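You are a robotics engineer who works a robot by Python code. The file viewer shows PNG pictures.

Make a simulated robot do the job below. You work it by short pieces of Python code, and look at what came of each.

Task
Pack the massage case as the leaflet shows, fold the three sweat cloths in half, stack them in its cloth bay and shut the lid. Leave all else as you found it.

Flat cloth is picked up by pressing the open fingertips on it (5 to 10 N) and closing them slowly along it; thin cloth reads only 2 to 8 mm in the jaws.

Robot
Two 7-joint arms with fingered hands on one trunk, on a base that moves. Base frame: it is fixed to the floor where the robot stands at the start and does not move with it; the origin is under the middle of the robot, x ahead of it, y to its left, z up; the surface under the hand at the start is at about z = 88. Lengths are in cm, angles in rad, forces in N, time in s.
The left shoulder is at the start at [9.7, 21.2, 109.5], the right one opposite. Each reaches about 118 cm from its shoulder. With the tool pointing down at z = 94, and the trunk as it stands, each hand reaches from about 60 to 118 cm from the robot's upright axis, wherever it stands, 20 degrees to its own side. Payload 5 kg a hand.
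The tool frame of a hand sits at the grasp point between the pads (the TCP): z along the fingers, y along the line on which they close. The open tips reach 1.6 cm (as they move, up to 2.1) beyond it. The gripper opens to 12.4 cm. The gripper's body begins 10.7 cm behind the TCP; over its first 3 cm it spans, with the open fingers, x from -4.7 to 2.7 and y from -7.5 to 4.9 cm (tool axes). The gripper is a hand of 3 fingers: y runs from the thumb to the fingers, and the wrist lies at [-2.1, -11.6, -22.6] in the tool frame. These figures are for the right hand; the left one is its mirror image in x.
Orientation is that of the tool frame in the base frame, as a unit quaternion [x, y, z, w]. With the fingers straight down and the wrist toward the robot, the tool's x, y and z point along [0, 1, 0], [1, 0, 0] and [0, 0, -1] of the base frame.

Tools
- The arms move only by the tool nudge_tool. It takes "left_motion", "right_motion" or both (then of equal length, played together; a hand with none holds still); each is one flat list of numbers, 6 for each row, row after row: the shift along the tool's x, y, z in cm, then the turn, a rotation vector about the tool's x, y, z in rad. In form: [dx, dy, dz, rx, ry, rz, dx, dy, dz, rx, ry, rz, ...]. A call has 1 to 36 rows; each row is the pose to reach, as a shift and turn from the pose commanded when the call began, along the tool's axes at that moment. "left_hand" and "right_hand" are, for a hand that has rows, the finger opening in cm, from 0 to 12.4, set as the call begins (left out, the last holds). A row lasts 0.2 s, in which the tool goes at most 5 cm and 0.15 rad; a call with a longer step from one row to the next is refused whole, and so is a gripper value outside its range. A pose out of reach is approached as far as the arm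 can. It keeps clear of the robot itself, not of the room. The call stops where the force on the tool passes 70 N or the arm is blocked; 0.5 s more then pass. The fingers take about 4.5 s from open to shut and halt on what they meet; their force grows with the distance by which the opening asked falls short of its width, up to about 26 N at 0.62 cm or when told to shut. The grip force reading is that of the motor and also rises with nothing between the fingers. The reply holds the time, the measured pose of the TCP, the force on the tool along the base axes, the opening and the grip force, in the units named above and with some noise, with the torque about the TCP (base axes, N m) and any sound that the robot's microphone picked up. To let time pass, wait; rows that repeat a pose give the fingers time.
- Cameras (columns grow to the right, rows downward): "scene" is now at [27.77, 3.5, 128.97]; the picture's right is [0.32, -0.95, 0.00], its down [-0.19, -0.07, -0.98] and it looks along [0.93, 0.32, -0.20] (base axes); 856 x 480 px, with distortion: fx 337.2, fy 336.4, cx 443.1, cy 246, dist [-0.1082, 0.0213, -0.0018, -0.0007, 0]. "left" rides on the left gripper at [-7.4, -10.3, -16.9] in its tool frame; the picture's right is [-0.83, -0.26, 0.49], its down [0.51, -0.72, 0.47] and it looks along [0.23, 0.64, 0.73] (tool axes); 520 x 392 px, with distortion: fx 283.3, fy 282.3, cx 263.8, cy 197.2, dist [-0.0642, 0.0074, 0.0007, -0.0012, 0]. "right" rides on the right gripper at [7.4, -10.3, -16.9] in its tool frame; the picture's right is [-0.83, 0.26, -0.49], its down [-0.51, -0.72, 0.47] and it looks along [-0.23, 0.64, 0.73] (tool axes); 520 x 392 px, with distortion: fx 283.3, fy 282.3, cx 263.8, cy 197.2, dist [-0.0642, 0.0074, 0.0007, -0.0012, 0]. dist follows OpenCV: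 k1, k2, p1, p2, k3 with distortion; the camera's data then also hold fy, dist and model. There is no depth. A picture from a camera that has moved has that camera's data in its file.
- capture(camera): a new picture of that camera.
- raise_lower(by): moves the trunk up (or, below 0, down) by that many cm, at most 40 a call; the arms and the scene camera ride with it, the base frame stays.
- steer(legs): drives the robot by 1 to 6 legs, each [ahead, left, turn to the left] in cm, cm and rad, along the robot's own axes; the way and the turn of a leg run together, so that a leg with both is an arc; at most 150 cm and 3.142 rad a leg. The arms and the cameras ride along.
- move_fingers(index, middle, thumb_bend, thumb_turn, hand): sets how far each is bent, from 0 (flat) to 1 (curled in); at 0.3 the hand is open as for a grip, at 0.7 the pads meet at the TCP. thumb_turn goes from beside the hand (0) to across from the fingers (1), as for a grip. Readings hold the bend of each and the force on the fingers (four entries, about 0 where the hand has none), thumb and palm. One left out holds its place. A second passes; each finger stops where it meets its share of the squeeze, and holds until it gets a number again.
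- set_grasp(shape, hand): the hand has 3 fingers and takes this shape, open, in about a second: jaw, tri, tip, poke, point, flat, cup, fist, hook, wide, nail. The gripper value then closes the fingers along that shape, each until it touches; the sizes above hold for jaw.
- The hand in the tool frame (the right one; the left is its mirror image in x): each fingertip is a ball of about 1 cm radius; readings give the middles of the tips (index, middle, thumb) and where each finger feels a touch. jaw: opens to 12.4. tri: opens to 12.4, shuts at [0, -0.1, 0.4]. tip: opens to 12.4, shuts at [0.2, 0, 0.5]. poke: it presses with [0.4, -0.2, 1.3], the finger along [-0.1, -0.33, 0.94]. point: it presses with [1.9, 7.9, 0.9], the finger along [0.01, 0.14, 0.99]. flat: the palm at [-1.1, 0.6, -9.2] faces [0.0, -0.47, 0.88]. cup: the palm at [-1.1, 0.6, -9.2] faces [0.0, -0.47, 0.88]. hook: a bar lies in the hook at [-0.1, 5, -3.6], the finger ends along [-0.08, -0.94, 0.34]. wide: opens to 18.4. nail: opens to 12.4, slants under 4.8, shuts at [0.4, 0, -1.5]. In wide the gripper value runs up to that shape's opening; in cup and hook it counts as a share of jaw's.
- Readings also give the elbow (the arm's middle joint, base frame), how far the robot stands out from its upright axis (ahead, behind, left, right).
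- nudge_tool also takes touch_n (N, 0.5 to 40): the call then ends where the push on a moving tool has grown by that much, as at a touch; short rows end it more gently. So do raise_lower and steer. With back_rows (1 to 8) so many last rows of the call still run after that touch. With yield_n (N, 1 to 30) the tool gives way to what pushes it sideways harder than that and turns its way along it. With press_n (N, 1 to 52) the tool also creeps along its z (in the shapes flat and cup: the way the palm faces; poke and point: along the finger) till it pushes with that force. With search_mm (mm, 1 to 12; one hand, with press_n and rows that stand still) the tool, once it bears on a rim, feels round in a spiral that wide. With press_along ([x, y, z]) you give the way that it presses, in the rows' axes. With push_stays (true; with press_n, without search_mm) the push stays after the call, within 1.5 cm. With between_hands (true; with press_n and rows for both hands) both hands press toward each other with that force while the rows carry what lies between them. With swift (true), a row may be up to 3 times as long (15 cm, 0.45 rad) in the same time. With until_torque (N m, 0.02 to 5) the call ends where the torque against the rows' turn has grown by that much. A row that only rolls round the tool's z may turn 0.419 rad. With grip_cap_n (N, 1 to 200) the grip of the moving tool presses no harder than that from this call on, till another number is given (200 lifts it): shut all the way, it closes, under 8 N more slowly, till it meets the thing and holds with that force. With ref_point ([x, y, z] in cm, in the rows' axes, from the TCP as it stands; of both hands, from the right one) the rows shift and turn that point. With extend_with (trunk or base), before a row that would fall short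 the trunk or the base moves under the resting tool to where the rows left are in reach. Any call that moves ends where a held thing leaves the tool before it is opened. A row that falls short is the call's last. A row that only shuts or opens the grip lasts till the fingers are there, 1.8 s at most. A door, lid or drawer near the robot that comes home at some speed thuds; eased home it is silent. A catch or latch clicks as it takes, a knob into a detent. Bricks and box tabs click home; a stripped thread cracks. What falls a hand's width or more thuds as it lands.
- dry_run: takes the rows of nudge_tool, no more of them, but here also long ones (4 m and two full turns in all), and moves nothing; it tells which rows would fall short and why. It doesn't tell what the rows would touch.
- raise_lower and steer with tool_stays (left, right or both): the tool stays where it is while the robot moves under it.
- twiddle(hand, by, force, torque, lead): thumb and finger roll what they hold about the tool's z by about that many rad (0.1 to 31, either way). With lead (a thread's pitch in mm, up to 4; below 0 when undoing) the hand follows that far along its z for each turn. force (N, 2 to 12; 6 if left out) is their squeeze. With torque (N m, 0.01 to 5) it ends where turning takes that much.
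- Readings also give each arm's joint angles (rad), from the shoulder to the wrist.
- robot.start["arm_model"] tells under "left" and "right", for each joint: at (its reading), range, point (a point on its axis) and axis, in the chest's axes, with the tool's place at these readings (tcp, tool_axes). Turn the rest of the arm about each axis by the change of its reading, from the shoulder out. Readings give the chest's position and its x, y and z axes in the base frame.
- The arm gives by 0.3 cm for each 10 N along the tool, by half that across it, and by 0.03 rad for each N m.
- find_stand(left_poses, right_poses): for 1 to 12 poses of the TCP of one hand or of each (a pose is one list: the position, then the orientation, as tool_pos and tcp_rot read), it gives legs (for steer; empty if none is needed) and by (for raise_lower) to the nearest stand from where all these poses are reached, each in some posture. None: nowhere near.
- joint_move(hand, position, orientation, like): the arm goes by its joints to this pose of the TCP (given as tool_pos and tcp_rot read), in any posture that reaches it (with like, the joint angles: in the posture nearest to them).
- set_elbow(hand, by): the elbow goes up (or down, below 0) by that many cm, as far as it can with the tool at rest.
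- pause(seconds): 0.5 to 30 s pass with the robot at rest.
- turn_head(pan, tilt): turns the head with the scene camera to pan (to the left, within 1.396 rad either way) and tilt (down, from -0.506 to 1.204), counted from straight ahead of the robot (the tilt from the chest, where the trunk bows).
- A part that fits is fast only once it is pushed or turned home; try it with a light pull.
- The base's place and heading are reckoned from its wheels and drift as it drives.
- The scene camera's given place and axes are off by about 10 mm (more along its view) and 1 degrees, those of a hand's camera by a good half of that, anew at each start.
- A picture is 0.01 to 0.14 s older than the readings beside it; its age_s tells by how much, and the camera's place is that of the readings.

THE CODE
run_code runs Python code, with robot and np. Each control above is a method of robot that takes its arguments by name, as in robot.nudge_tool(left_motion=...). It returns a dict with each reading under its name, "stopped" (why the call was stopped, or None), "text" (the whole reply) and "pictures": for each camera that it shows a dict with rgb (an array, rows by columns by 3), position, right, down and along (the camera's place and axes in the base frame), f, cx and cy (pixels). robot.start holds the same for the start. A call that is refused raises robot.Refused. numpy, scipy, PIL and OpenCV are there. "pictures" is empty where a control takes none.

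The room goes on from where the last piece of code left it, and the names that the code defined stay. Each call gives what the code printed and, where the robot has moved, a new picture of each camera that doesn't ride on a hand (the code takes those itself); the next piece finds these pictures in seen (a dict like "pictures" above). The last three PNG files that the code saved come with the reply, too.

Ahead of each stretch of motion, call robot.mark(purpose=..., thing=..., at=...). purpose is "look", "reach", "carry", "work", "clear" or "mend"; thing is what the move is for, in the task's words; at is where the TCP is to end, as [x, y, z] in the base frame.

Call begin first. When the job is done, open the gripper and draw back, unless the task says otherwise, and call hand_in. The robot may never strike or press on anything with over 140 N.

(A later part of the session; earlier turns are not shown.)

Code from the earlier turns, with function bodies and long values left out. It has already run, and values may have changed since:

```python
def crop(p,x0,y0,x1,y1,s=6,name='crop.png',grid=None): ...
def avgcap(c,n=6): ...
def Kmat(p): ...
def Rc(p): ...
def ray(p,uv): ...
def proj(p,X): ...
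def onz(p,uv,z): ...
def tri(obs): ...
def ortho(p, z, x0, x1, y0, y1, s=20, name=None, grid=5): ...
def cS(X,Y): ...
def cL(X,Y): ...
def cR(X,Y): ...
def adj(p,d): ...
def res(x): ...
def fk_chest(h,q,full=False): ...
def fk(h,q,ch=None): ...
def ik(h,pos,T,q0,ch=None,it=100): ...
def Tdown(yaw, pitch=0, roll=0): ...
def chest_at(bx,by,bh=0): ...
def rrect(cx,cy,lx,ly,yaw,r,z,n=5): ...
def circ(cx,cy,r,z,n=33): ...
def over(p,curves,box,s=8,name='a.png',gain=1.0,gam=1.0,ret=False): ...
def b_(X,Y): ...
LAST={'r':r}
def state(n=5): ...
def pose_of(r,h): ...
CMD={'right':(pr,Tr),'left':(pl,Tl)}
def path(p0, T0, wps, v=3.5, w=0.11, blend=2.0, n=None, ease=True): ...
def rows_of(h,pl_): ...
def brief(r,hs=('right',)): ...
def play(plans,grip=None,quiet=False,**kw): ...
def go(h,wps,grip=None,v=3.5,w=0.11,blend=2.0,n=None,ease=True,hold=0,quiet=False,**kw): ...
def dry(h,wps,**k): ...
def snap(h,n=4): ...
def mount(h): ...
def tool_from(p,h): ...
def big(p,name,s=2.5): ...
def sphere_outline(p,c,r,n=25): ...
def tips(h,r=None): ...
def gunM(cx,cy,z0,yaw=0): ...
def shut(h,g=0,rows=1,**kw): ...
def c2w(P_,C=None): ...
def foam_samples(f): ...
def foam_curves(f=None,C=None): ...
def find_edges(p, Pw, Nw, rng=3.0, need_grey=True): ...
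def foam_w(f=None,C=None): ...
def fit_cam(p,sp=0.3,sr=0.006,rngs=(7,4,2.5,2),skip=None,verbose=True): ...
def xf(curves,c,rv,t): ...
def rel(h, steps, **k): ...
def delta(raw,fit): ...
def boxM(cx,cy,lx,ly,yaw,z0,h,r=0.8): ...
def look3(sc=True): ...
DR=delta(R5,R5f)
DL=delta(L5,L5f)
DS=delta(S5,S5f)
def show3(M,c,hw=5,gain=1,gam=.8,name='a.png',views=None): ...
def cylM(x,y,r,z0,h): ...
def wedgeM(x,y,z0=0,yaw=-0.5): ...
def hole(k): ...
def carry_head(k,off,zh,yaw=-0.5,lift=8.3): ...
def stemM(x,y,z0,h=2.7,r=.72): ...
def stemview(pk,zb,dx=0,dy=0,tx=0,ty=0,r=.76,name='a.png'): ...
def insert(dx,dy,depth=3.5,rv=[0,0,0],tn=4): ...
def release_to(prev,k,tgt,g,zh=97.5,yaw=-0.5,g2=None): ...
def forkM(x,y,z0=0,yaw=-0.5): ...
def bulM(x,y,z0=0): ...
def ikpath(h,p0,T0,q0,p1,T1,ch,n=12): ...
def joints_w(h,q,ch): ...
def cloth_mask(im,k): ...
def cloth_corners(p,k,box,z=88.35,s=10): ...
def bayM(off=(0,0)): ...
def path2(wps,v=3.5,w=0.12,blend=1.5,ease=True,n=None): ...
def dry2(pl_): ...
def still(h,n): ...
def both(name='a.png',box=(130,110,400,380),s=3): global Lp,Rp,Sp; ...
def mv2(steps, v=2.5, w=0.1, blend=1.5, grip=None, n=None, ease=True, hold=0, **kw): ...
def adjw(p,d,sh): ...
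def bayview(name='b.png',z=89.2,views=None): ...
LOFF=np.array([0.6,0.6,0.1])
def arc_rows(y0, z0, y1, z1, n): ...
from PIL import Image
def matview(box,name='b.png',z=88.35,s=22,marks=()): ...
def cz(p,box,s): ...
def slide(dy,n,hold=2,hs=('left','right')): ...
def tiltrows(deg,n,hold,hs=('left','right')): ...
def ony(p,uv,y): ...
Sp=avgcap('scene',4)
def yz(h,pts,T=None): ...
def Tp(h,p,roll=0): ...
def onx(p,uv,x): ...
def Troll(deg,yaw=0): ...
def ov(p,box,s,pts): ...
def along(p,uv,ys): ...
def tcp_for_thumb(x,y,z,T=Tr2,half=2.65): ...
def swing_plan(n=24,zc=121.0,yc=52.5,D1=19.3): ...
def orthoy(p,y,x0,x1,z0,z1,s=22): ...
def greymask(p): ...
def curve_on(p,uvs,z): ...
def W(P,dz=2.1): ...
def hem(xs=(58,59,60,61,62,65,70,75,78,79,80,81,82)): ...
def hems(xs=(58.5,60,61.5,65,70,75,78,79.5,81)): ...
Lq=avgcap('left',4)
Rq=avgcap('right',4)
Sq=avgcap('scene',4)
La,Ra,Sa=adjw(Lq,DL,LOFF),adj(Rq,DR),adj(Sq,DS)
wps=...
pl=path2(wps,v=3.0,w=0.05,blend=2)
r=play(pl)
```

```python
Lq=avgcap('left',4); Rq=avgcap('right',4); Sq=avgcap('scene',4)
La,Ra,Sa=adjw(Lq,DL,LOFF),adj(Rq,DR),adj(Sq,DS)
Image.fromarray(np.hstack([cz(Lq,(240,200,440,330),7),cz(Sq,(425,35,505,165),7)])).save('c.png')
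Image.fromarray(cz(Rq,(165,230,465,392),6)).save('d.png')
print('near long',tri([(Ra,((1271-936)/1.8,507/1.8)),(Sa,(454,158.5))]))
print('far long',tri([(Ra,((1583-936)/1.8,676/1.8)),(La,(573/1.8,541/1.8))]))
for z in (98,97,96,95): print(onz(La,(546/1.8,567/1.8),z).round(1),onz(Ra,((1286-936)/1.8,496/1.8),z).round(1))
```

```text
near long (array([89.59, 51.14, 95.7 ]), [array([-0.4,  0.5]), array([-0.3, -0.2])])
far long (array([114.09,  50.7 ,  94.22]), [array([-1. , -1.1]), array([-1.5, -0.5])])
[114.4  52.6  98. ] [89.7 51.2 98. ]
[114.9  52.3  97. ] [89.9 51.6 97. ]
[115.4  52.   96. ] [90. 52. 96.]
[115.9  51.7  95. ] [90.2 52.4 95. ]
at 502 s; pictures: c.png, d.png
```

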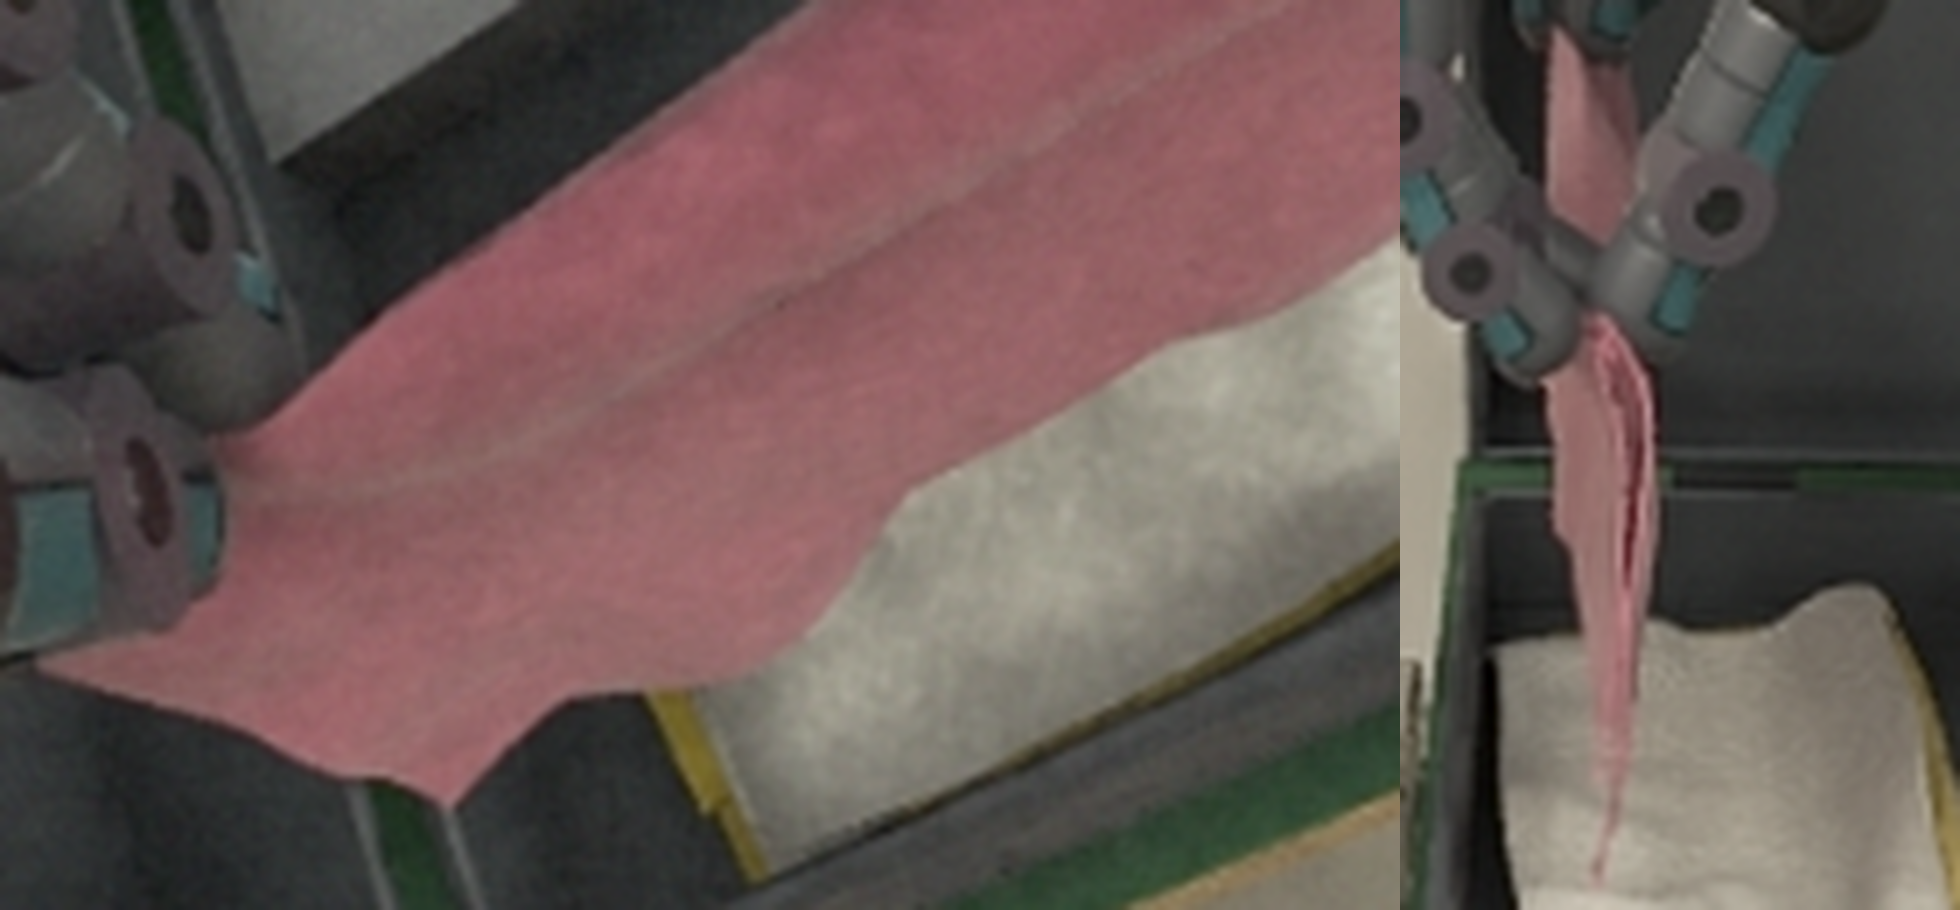

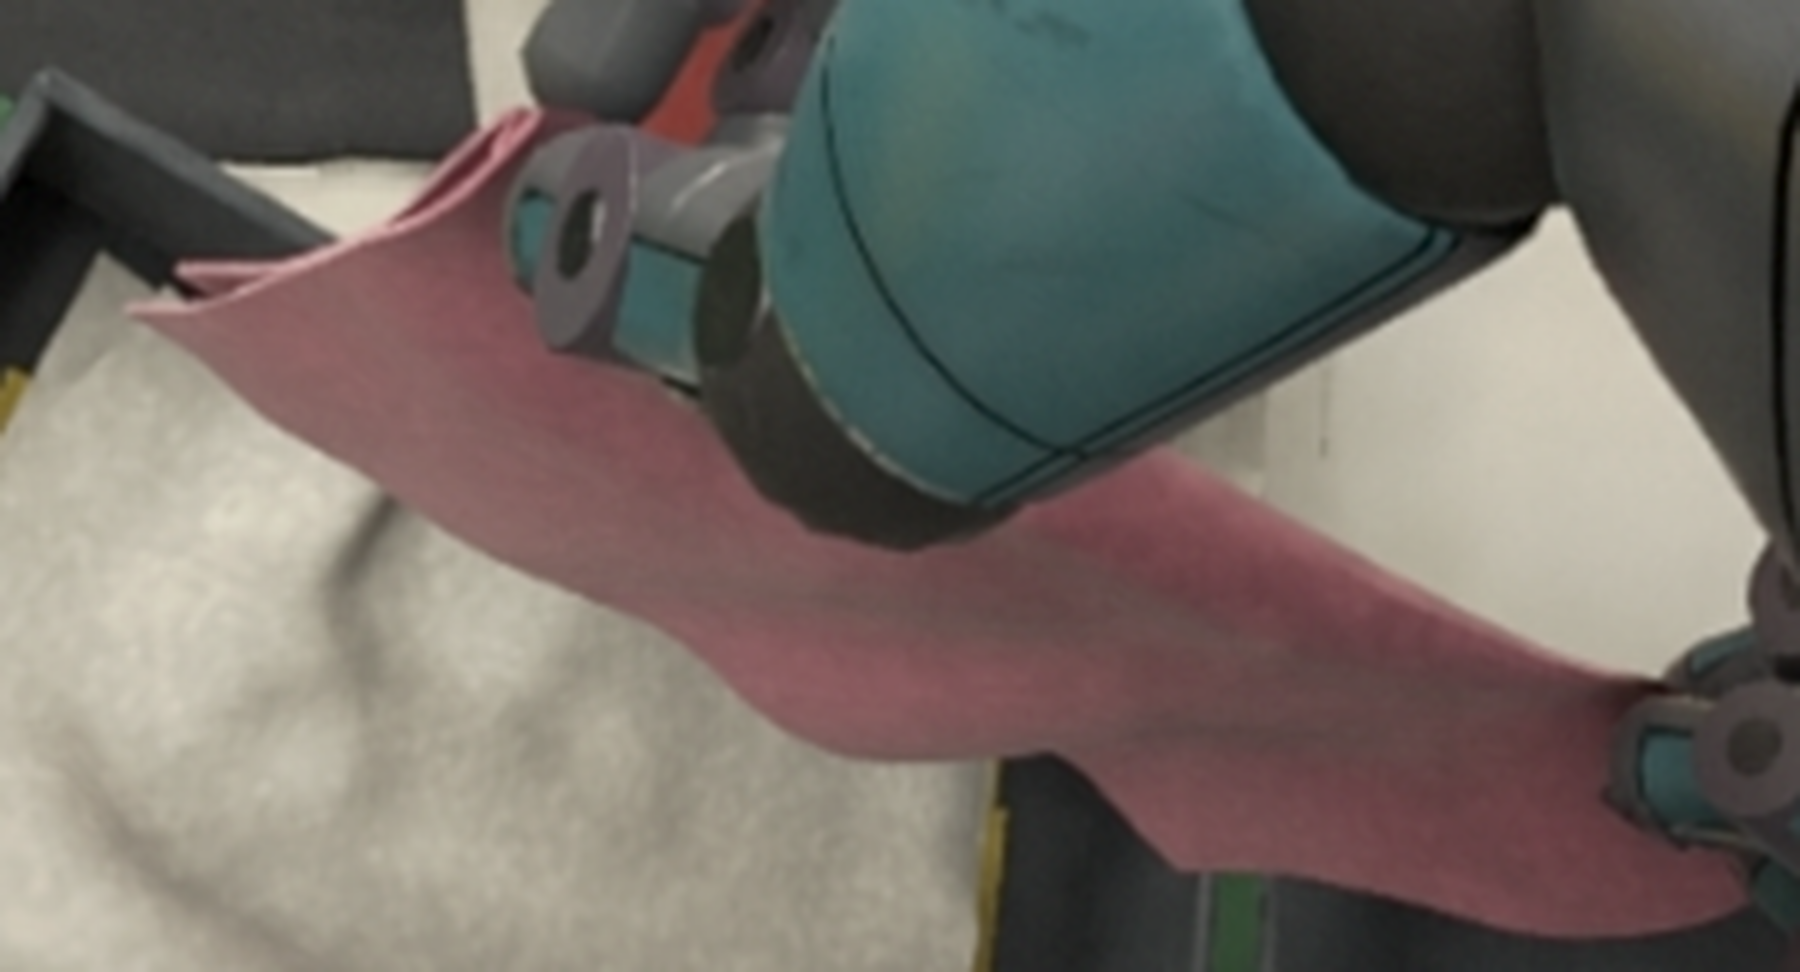

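```python
robot.mark(purpose='carry',thing='pink sweat cloth',at=[92.35,54.3,98.6])
zr,zl=106.4,108.4
P=[(-4.6,53.5,52.5),(-5.7,54.3,53.5),(-6.7,53.1,52.3),(-7.8,54.3,53.2)]
wps={'right':[((92.35,yr,zr+d),Tp('right',0)) for d,yr,yl in P],'left':[((111.65,yl,zl+d),Tp('left',8)) for d,yr,yl in P]}
pl=path2(wps,v=0.75,w=0.05,blend=0.25); dry2(pl)
r=play(pl); both(); bayview('b.png',z=89.7)
Image.fromarray(np.hstack([cz(Rp,(150,200,310,392),5),cz(Sp,(415,80,535,200),8)])).save('c.png')
```

```text
15 every row is in reach
left fingertips at the last pose, as now bent (base frame): [[110.7, 53.2, 100.2], [113.3, 52.7, 100.5], [112.0, 54.3, 100.5]]
right fingertips at the last pose, as now bent (base frame): [[91.6, 55.3, 98.4], [94.0, 54.2, 98.2], [92.0, 53.3, 98.6]]
right t 504.8 pos [92.39 54.22 98.67] yaw 89.8 z [ 0.  0. -1.] F [0.5, -0.1, 0.1] M [0.0, -0.04, -0.01] gap 0.67 grip 20.1 ff [0.1, 0.0, 0.1, 0.0, 0.0, 0.1] 
   tips [[0.77, 1.13, 0.25], [-1.63, -0.02, 0.32], [0.31, -0.91, -0.02]] q [2.332, 0.578, -1.538, 1.571, 2.065, -1.148, -0.649]
left t 504.8 pos [111.72  53.08 100.58] yaw -89.9 z [ 0.14  0.   -0.99] F [-1.1, 0.1, -0.1] M [-0.04, -0.06, 0.04] gap 0.0 grip 19.9 ff [0.0, 0.1, 0.0, 0.0, 0.0, 0.1] 
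   tips [[-1.04, -0.05, 0.26], [1.51, 0.46, 0.31], [0.32, -1.17, 0.23]] q [2.133, 0.304, -1.058, 0.942, 1.672, -1.449, -0.974]
   ["left joints allow a turn about the tool's z of: [0.524, -1.047]", "right joints allow a turn about the tool's z of: [2.269, -1.745]"]
at 505 s; pictures: scene, a.png, b.png, c.png
```

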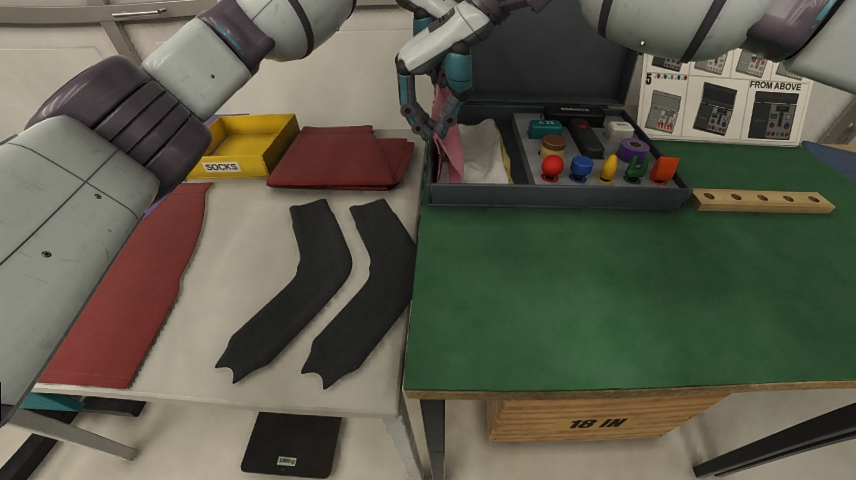

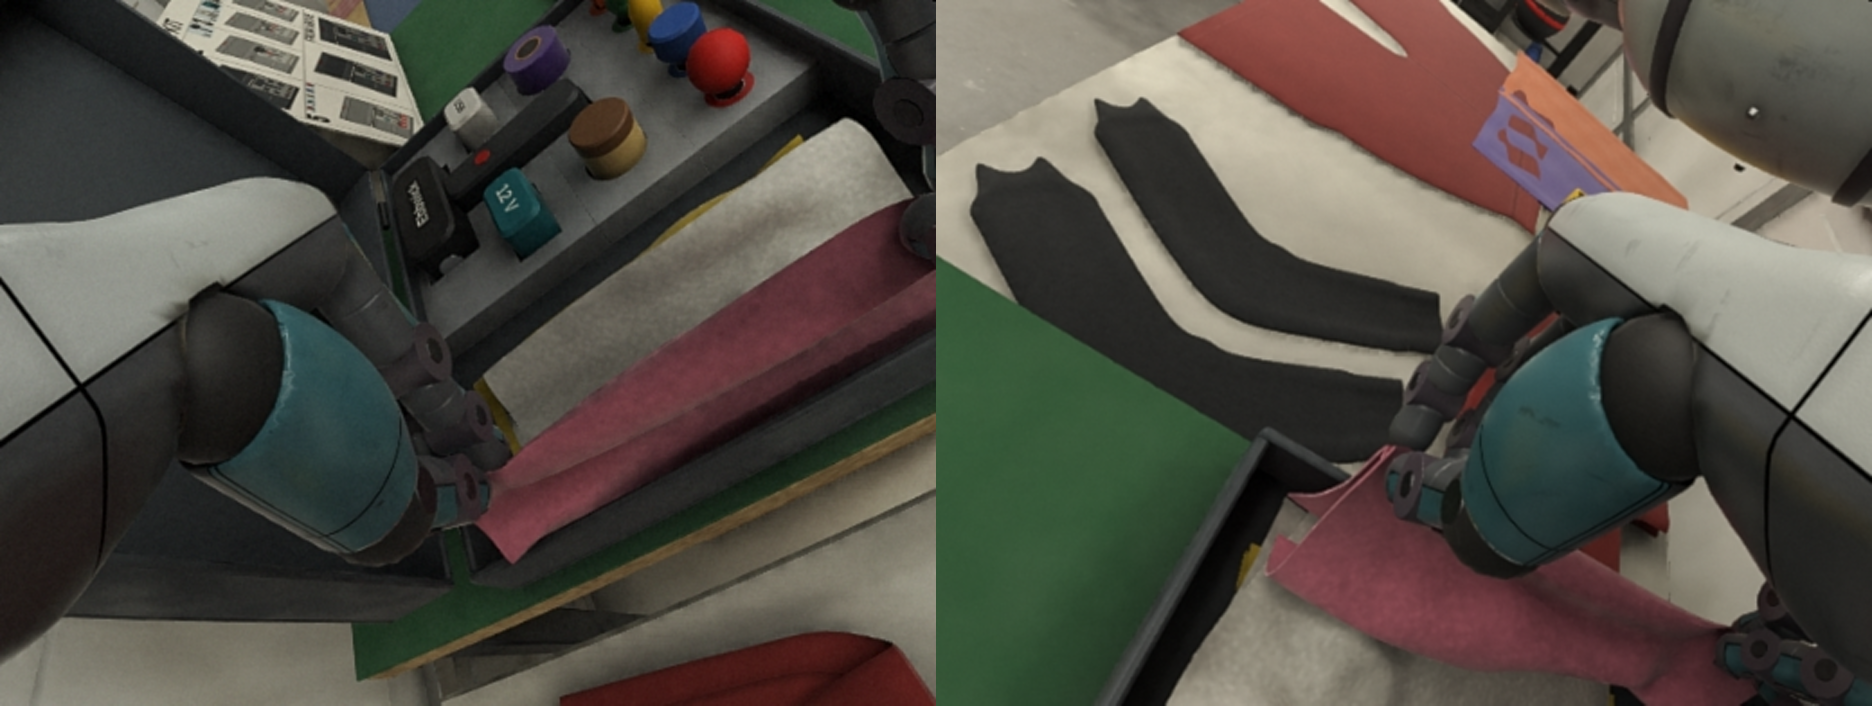

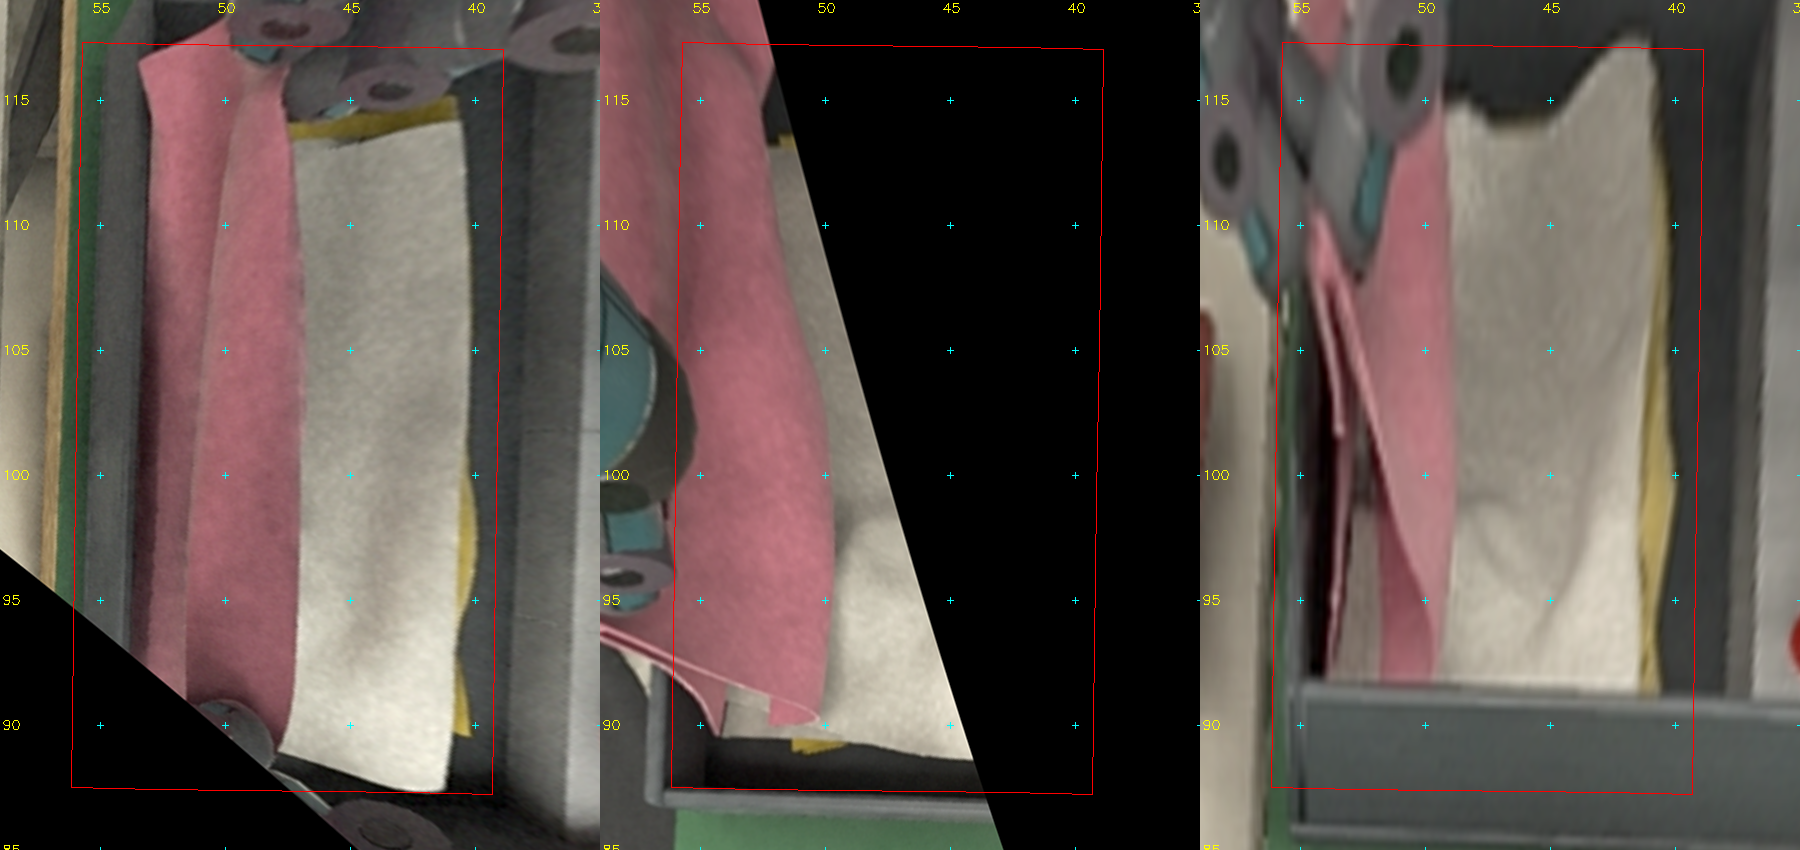

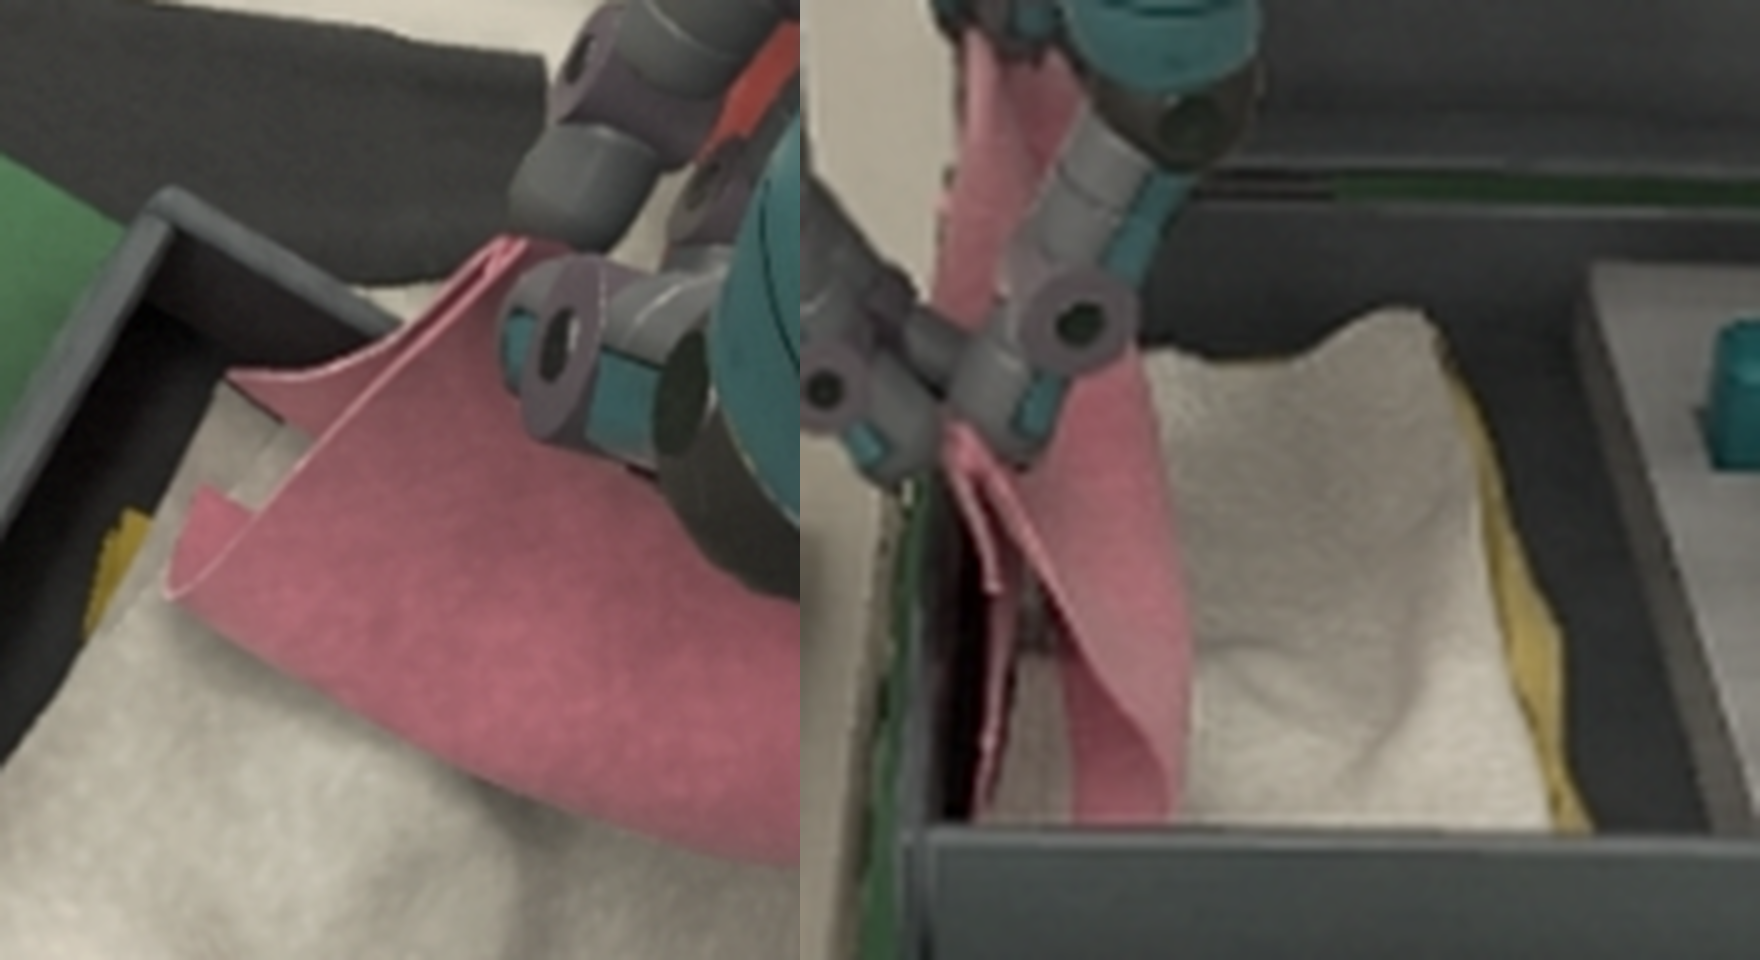

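```python
R_=[(52.2,98.75,2),(49.7,97.8,8),(47.1,96.1,14),(45.4,94.2,20)]
L_=[(51.2,100.9,2),(48.2,99.7,8),(45.3,97.4,14),(43.7,94.8,20)]
wps={'right':[((92.35,y,z),Tp('right',0,ro)) for y,z,ro in R_],
     'left':[((111.6,y,z),Tp('left',8,ro)) for y,z,ro in L_]}
pl=path2(wps,v=0.95,w=0.04,blend=0.6); dry2(pl)
print([round(float(np.linalg.norm(a[0]-b[0])),2) for a,b in zip(pl['left'],pl['right'])])
r=play(pl); print(r['right_elbow'],r['left_elbow']); both(); bayview('b.png',z=90.0)
Image.fromarray(np.hstack([cz(Rp,(150,170,310,362),5),cz(Sp,(420,95,540,191),10)])).save('c.png')
```

```text
15 every row is in reach
left fingertips at the last pose, as now bent (base frame): [[110.6, 43.9, 94.5], [113.2, 43.5, 94.7], [111.9, 44.9, 95.1]]
right fingertips at the last pose, as now bent (base frame): [[91.5, 46.4, 94.4], [93.9, 45.5, 93.8], [92.0, 44.5, 93.9]]
[19.45, 19.43, 19.42, 19.41, 19.41, 19.41, 19.4, 19.4, 19.39, 19.38, 19.37, 19.36, 19.34, 19.34, 19.33]
right t 508.7 pos [92.32 45.38 94.18] yaw 89.7 z [-0.    0.34 -0.94] F [0.2, -0.2, -0.3] M [0.06, 0.02, 0.02] gap 0.67 grip 20.2 ff [0.0, 0.0, 0.0, 0.0, 0.1, 0.0] 
   tips [[0.77, 1.13, 0.25], [-1.63, -0.02, 0.32], [0.31, -0.91, -0.02]] q [2.077, 0.817, -1.374, 1.62, 2.271, -1.033, -0.979]
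left t 508.7 pos [111.59  43.81  94.9 ] yaw -86.9 z [ 0.13  0.34 -0.93] F [-0.7, 0.0, 0.2] M [-0.03, -0.08, 0.01] gap 0.0 grip 20.2 ff [0.0, 0.1, 0.1, 0.1, 0.0, 0.0] 
   tips [[-1.04, -0.05, 0.26], [1.51, 0.46, 0.31], [0.32, -1.17, 0.23]] q [2.201, 0.044, -1.264, 0.742, 1.489, -1.489, -0.876]
   ["left joints allow a turn about the tool's z of: [0.175, -1.047]", "right joints allow a turn about the tool's z of: [2.269, -1.571]"]
[60.32, -1.01, 106.62] [74.89, 72.2, 111.5]
at 509 s; pictures: scene, a.png, b.png, c.png
```

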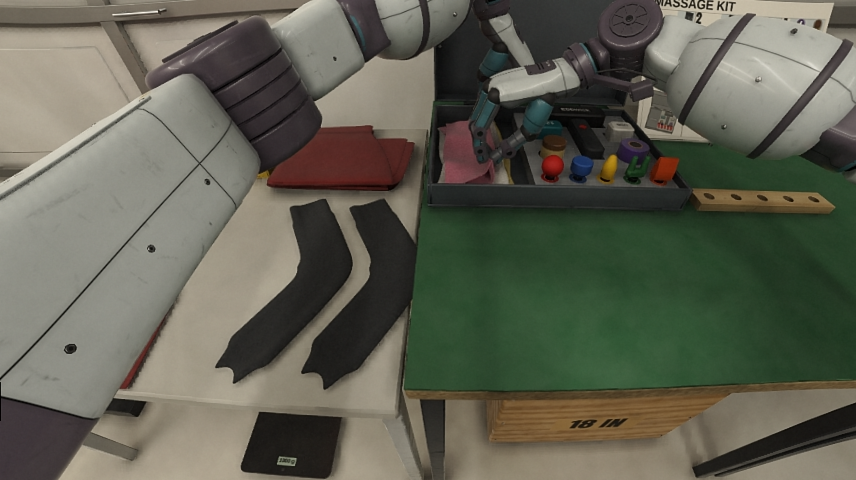

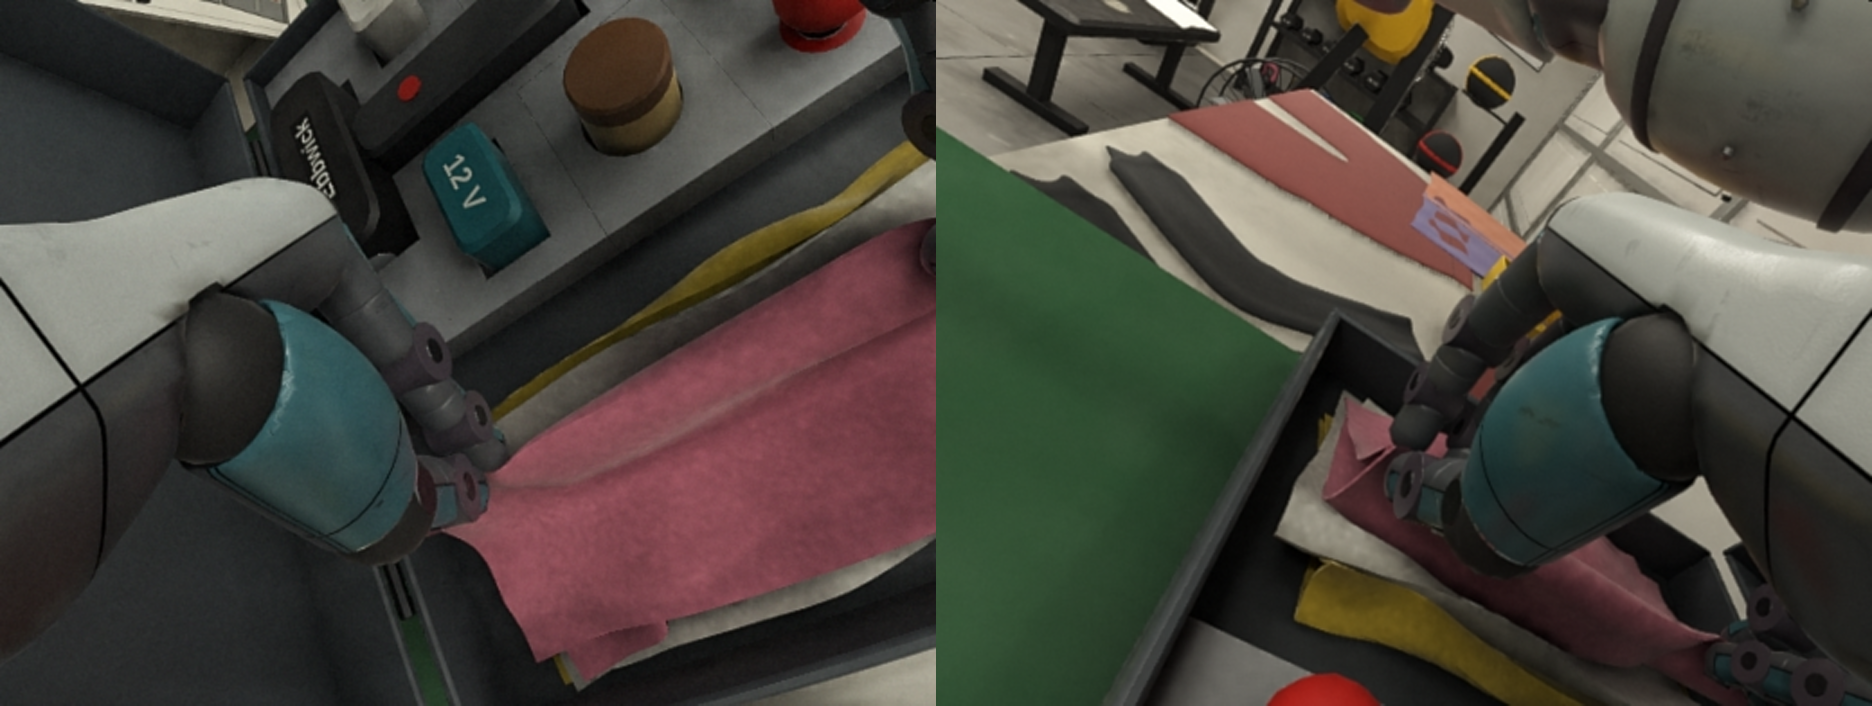

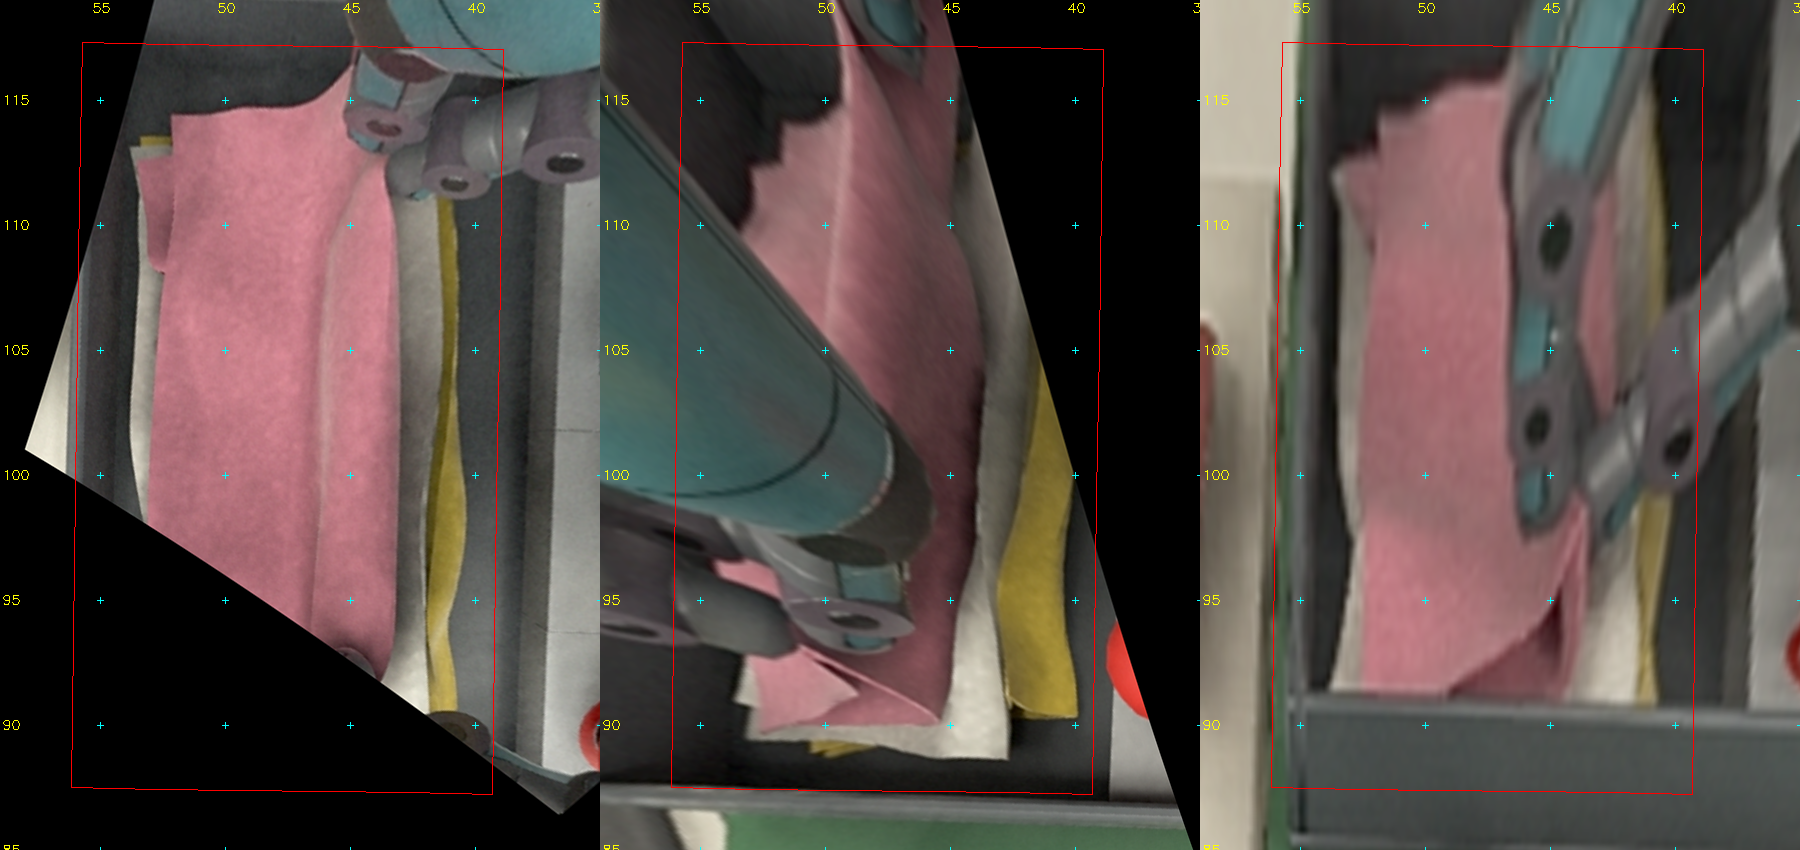

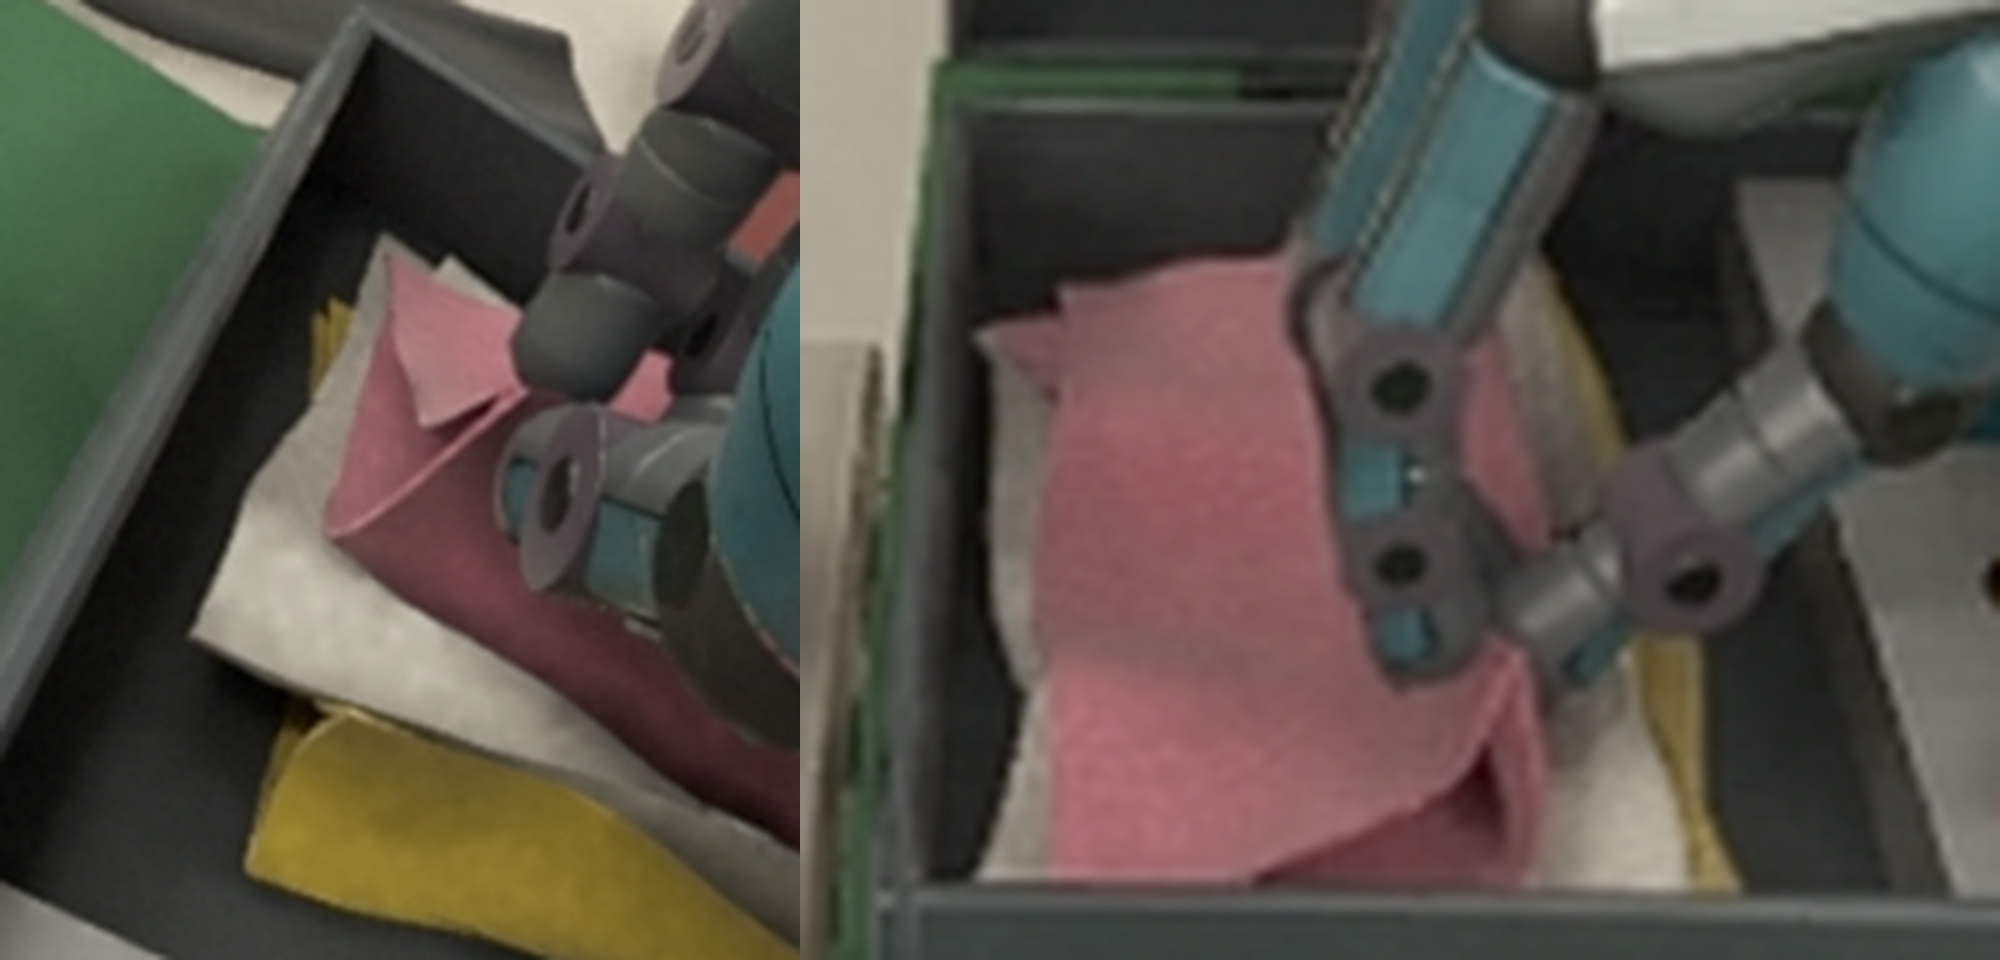

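```python
T_={'right':Tp('right',0,24),'left':Tp('left',8,22)}
wps={'right':[((92.35,44.5,93.9),T_['right'])],'left':[((111.6,43.0,94.2),T_['left'])]}
r=play(path2(wps,v=0.5,w=0.04,blend=0,n=3),quiet=True)
robot.mark(purpose='clear',thing='pink sweat cloth',at=[90.5,41.0,104.0])
pl={}
for h,d in (('right',[(0,-0.2,0.1),(0,-1.6,2.6),(-1.8,-3.0,10)]),('left',[(0,-0.2,0.1),(-0.4,-1.2,2.6),(-3.0,1.0,10)])):
    p0,T0=CMD[h]
    pl[h]=[(p0,T0)]*2+[(p0+np.array(d[0])*k/2,T0) for k in (1,2)]+path(p0+np.array(d[0]),T0,[(p0+np.array(d[1]),T0),(p0+np.array(d[2]),Tp(h,12 if h=='left' else 0,10))],1.5,0.09,0.8,9)
r=play(pl,grip=2.8); both(); bayview('b.png',z=90.2)
Image.fromarray(np.hstack([cz(Rp,(110,200,270,392),5),cz(Sp,(420,95,540,191),10)])).save('c.png')
```

```text
right t 513.4 pos [ 90.55  41.56 103.89] yaw 90.1 z [-0.    0.17 -0.99] F [-0.1, 0.0, -0.3] M [0.04, -0.01, -0.01] gap 2.67 grip 0.0 ff [0.0, 0.0, 0.0, 0.1, 0.0, 0.0] 
   tips [[0.92, 2.48, 0.51], [-1.6, 2.28, 0.47], [-0.04, -2.51, 0.41]] q [2.278, 0.831, -1.396, 1.627, 2.224, -1.225, -0.82]
left t 513.4 pos [108.66  43.92 104.13] yaw -87.9 z [ 0.21  0.18 -0.96] F [-0.7, -0.2, -0.3] M [0.01, -0.13, 0.04] gap 3.01 grip 0.0 ff [0.1, 0.1, 0.0, 0.0, 0.1, 0.0] 
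   tips [[-0.89, 2.28, 0.5], [1.5, 2.36, 0.49], [0.06, -2.5, 0.3]] q [2.225, 0.183, -1.159, 1.005, 1.539, -1.461, -0.784]
   ["left joints allow a turn about the tool's z of: [0.698, -1.571]", "right joints allow a turn about the tool's z of: [3.316, -1.745]"]
at 513 s; pictures: scene, a.png, b.png, c.png
```

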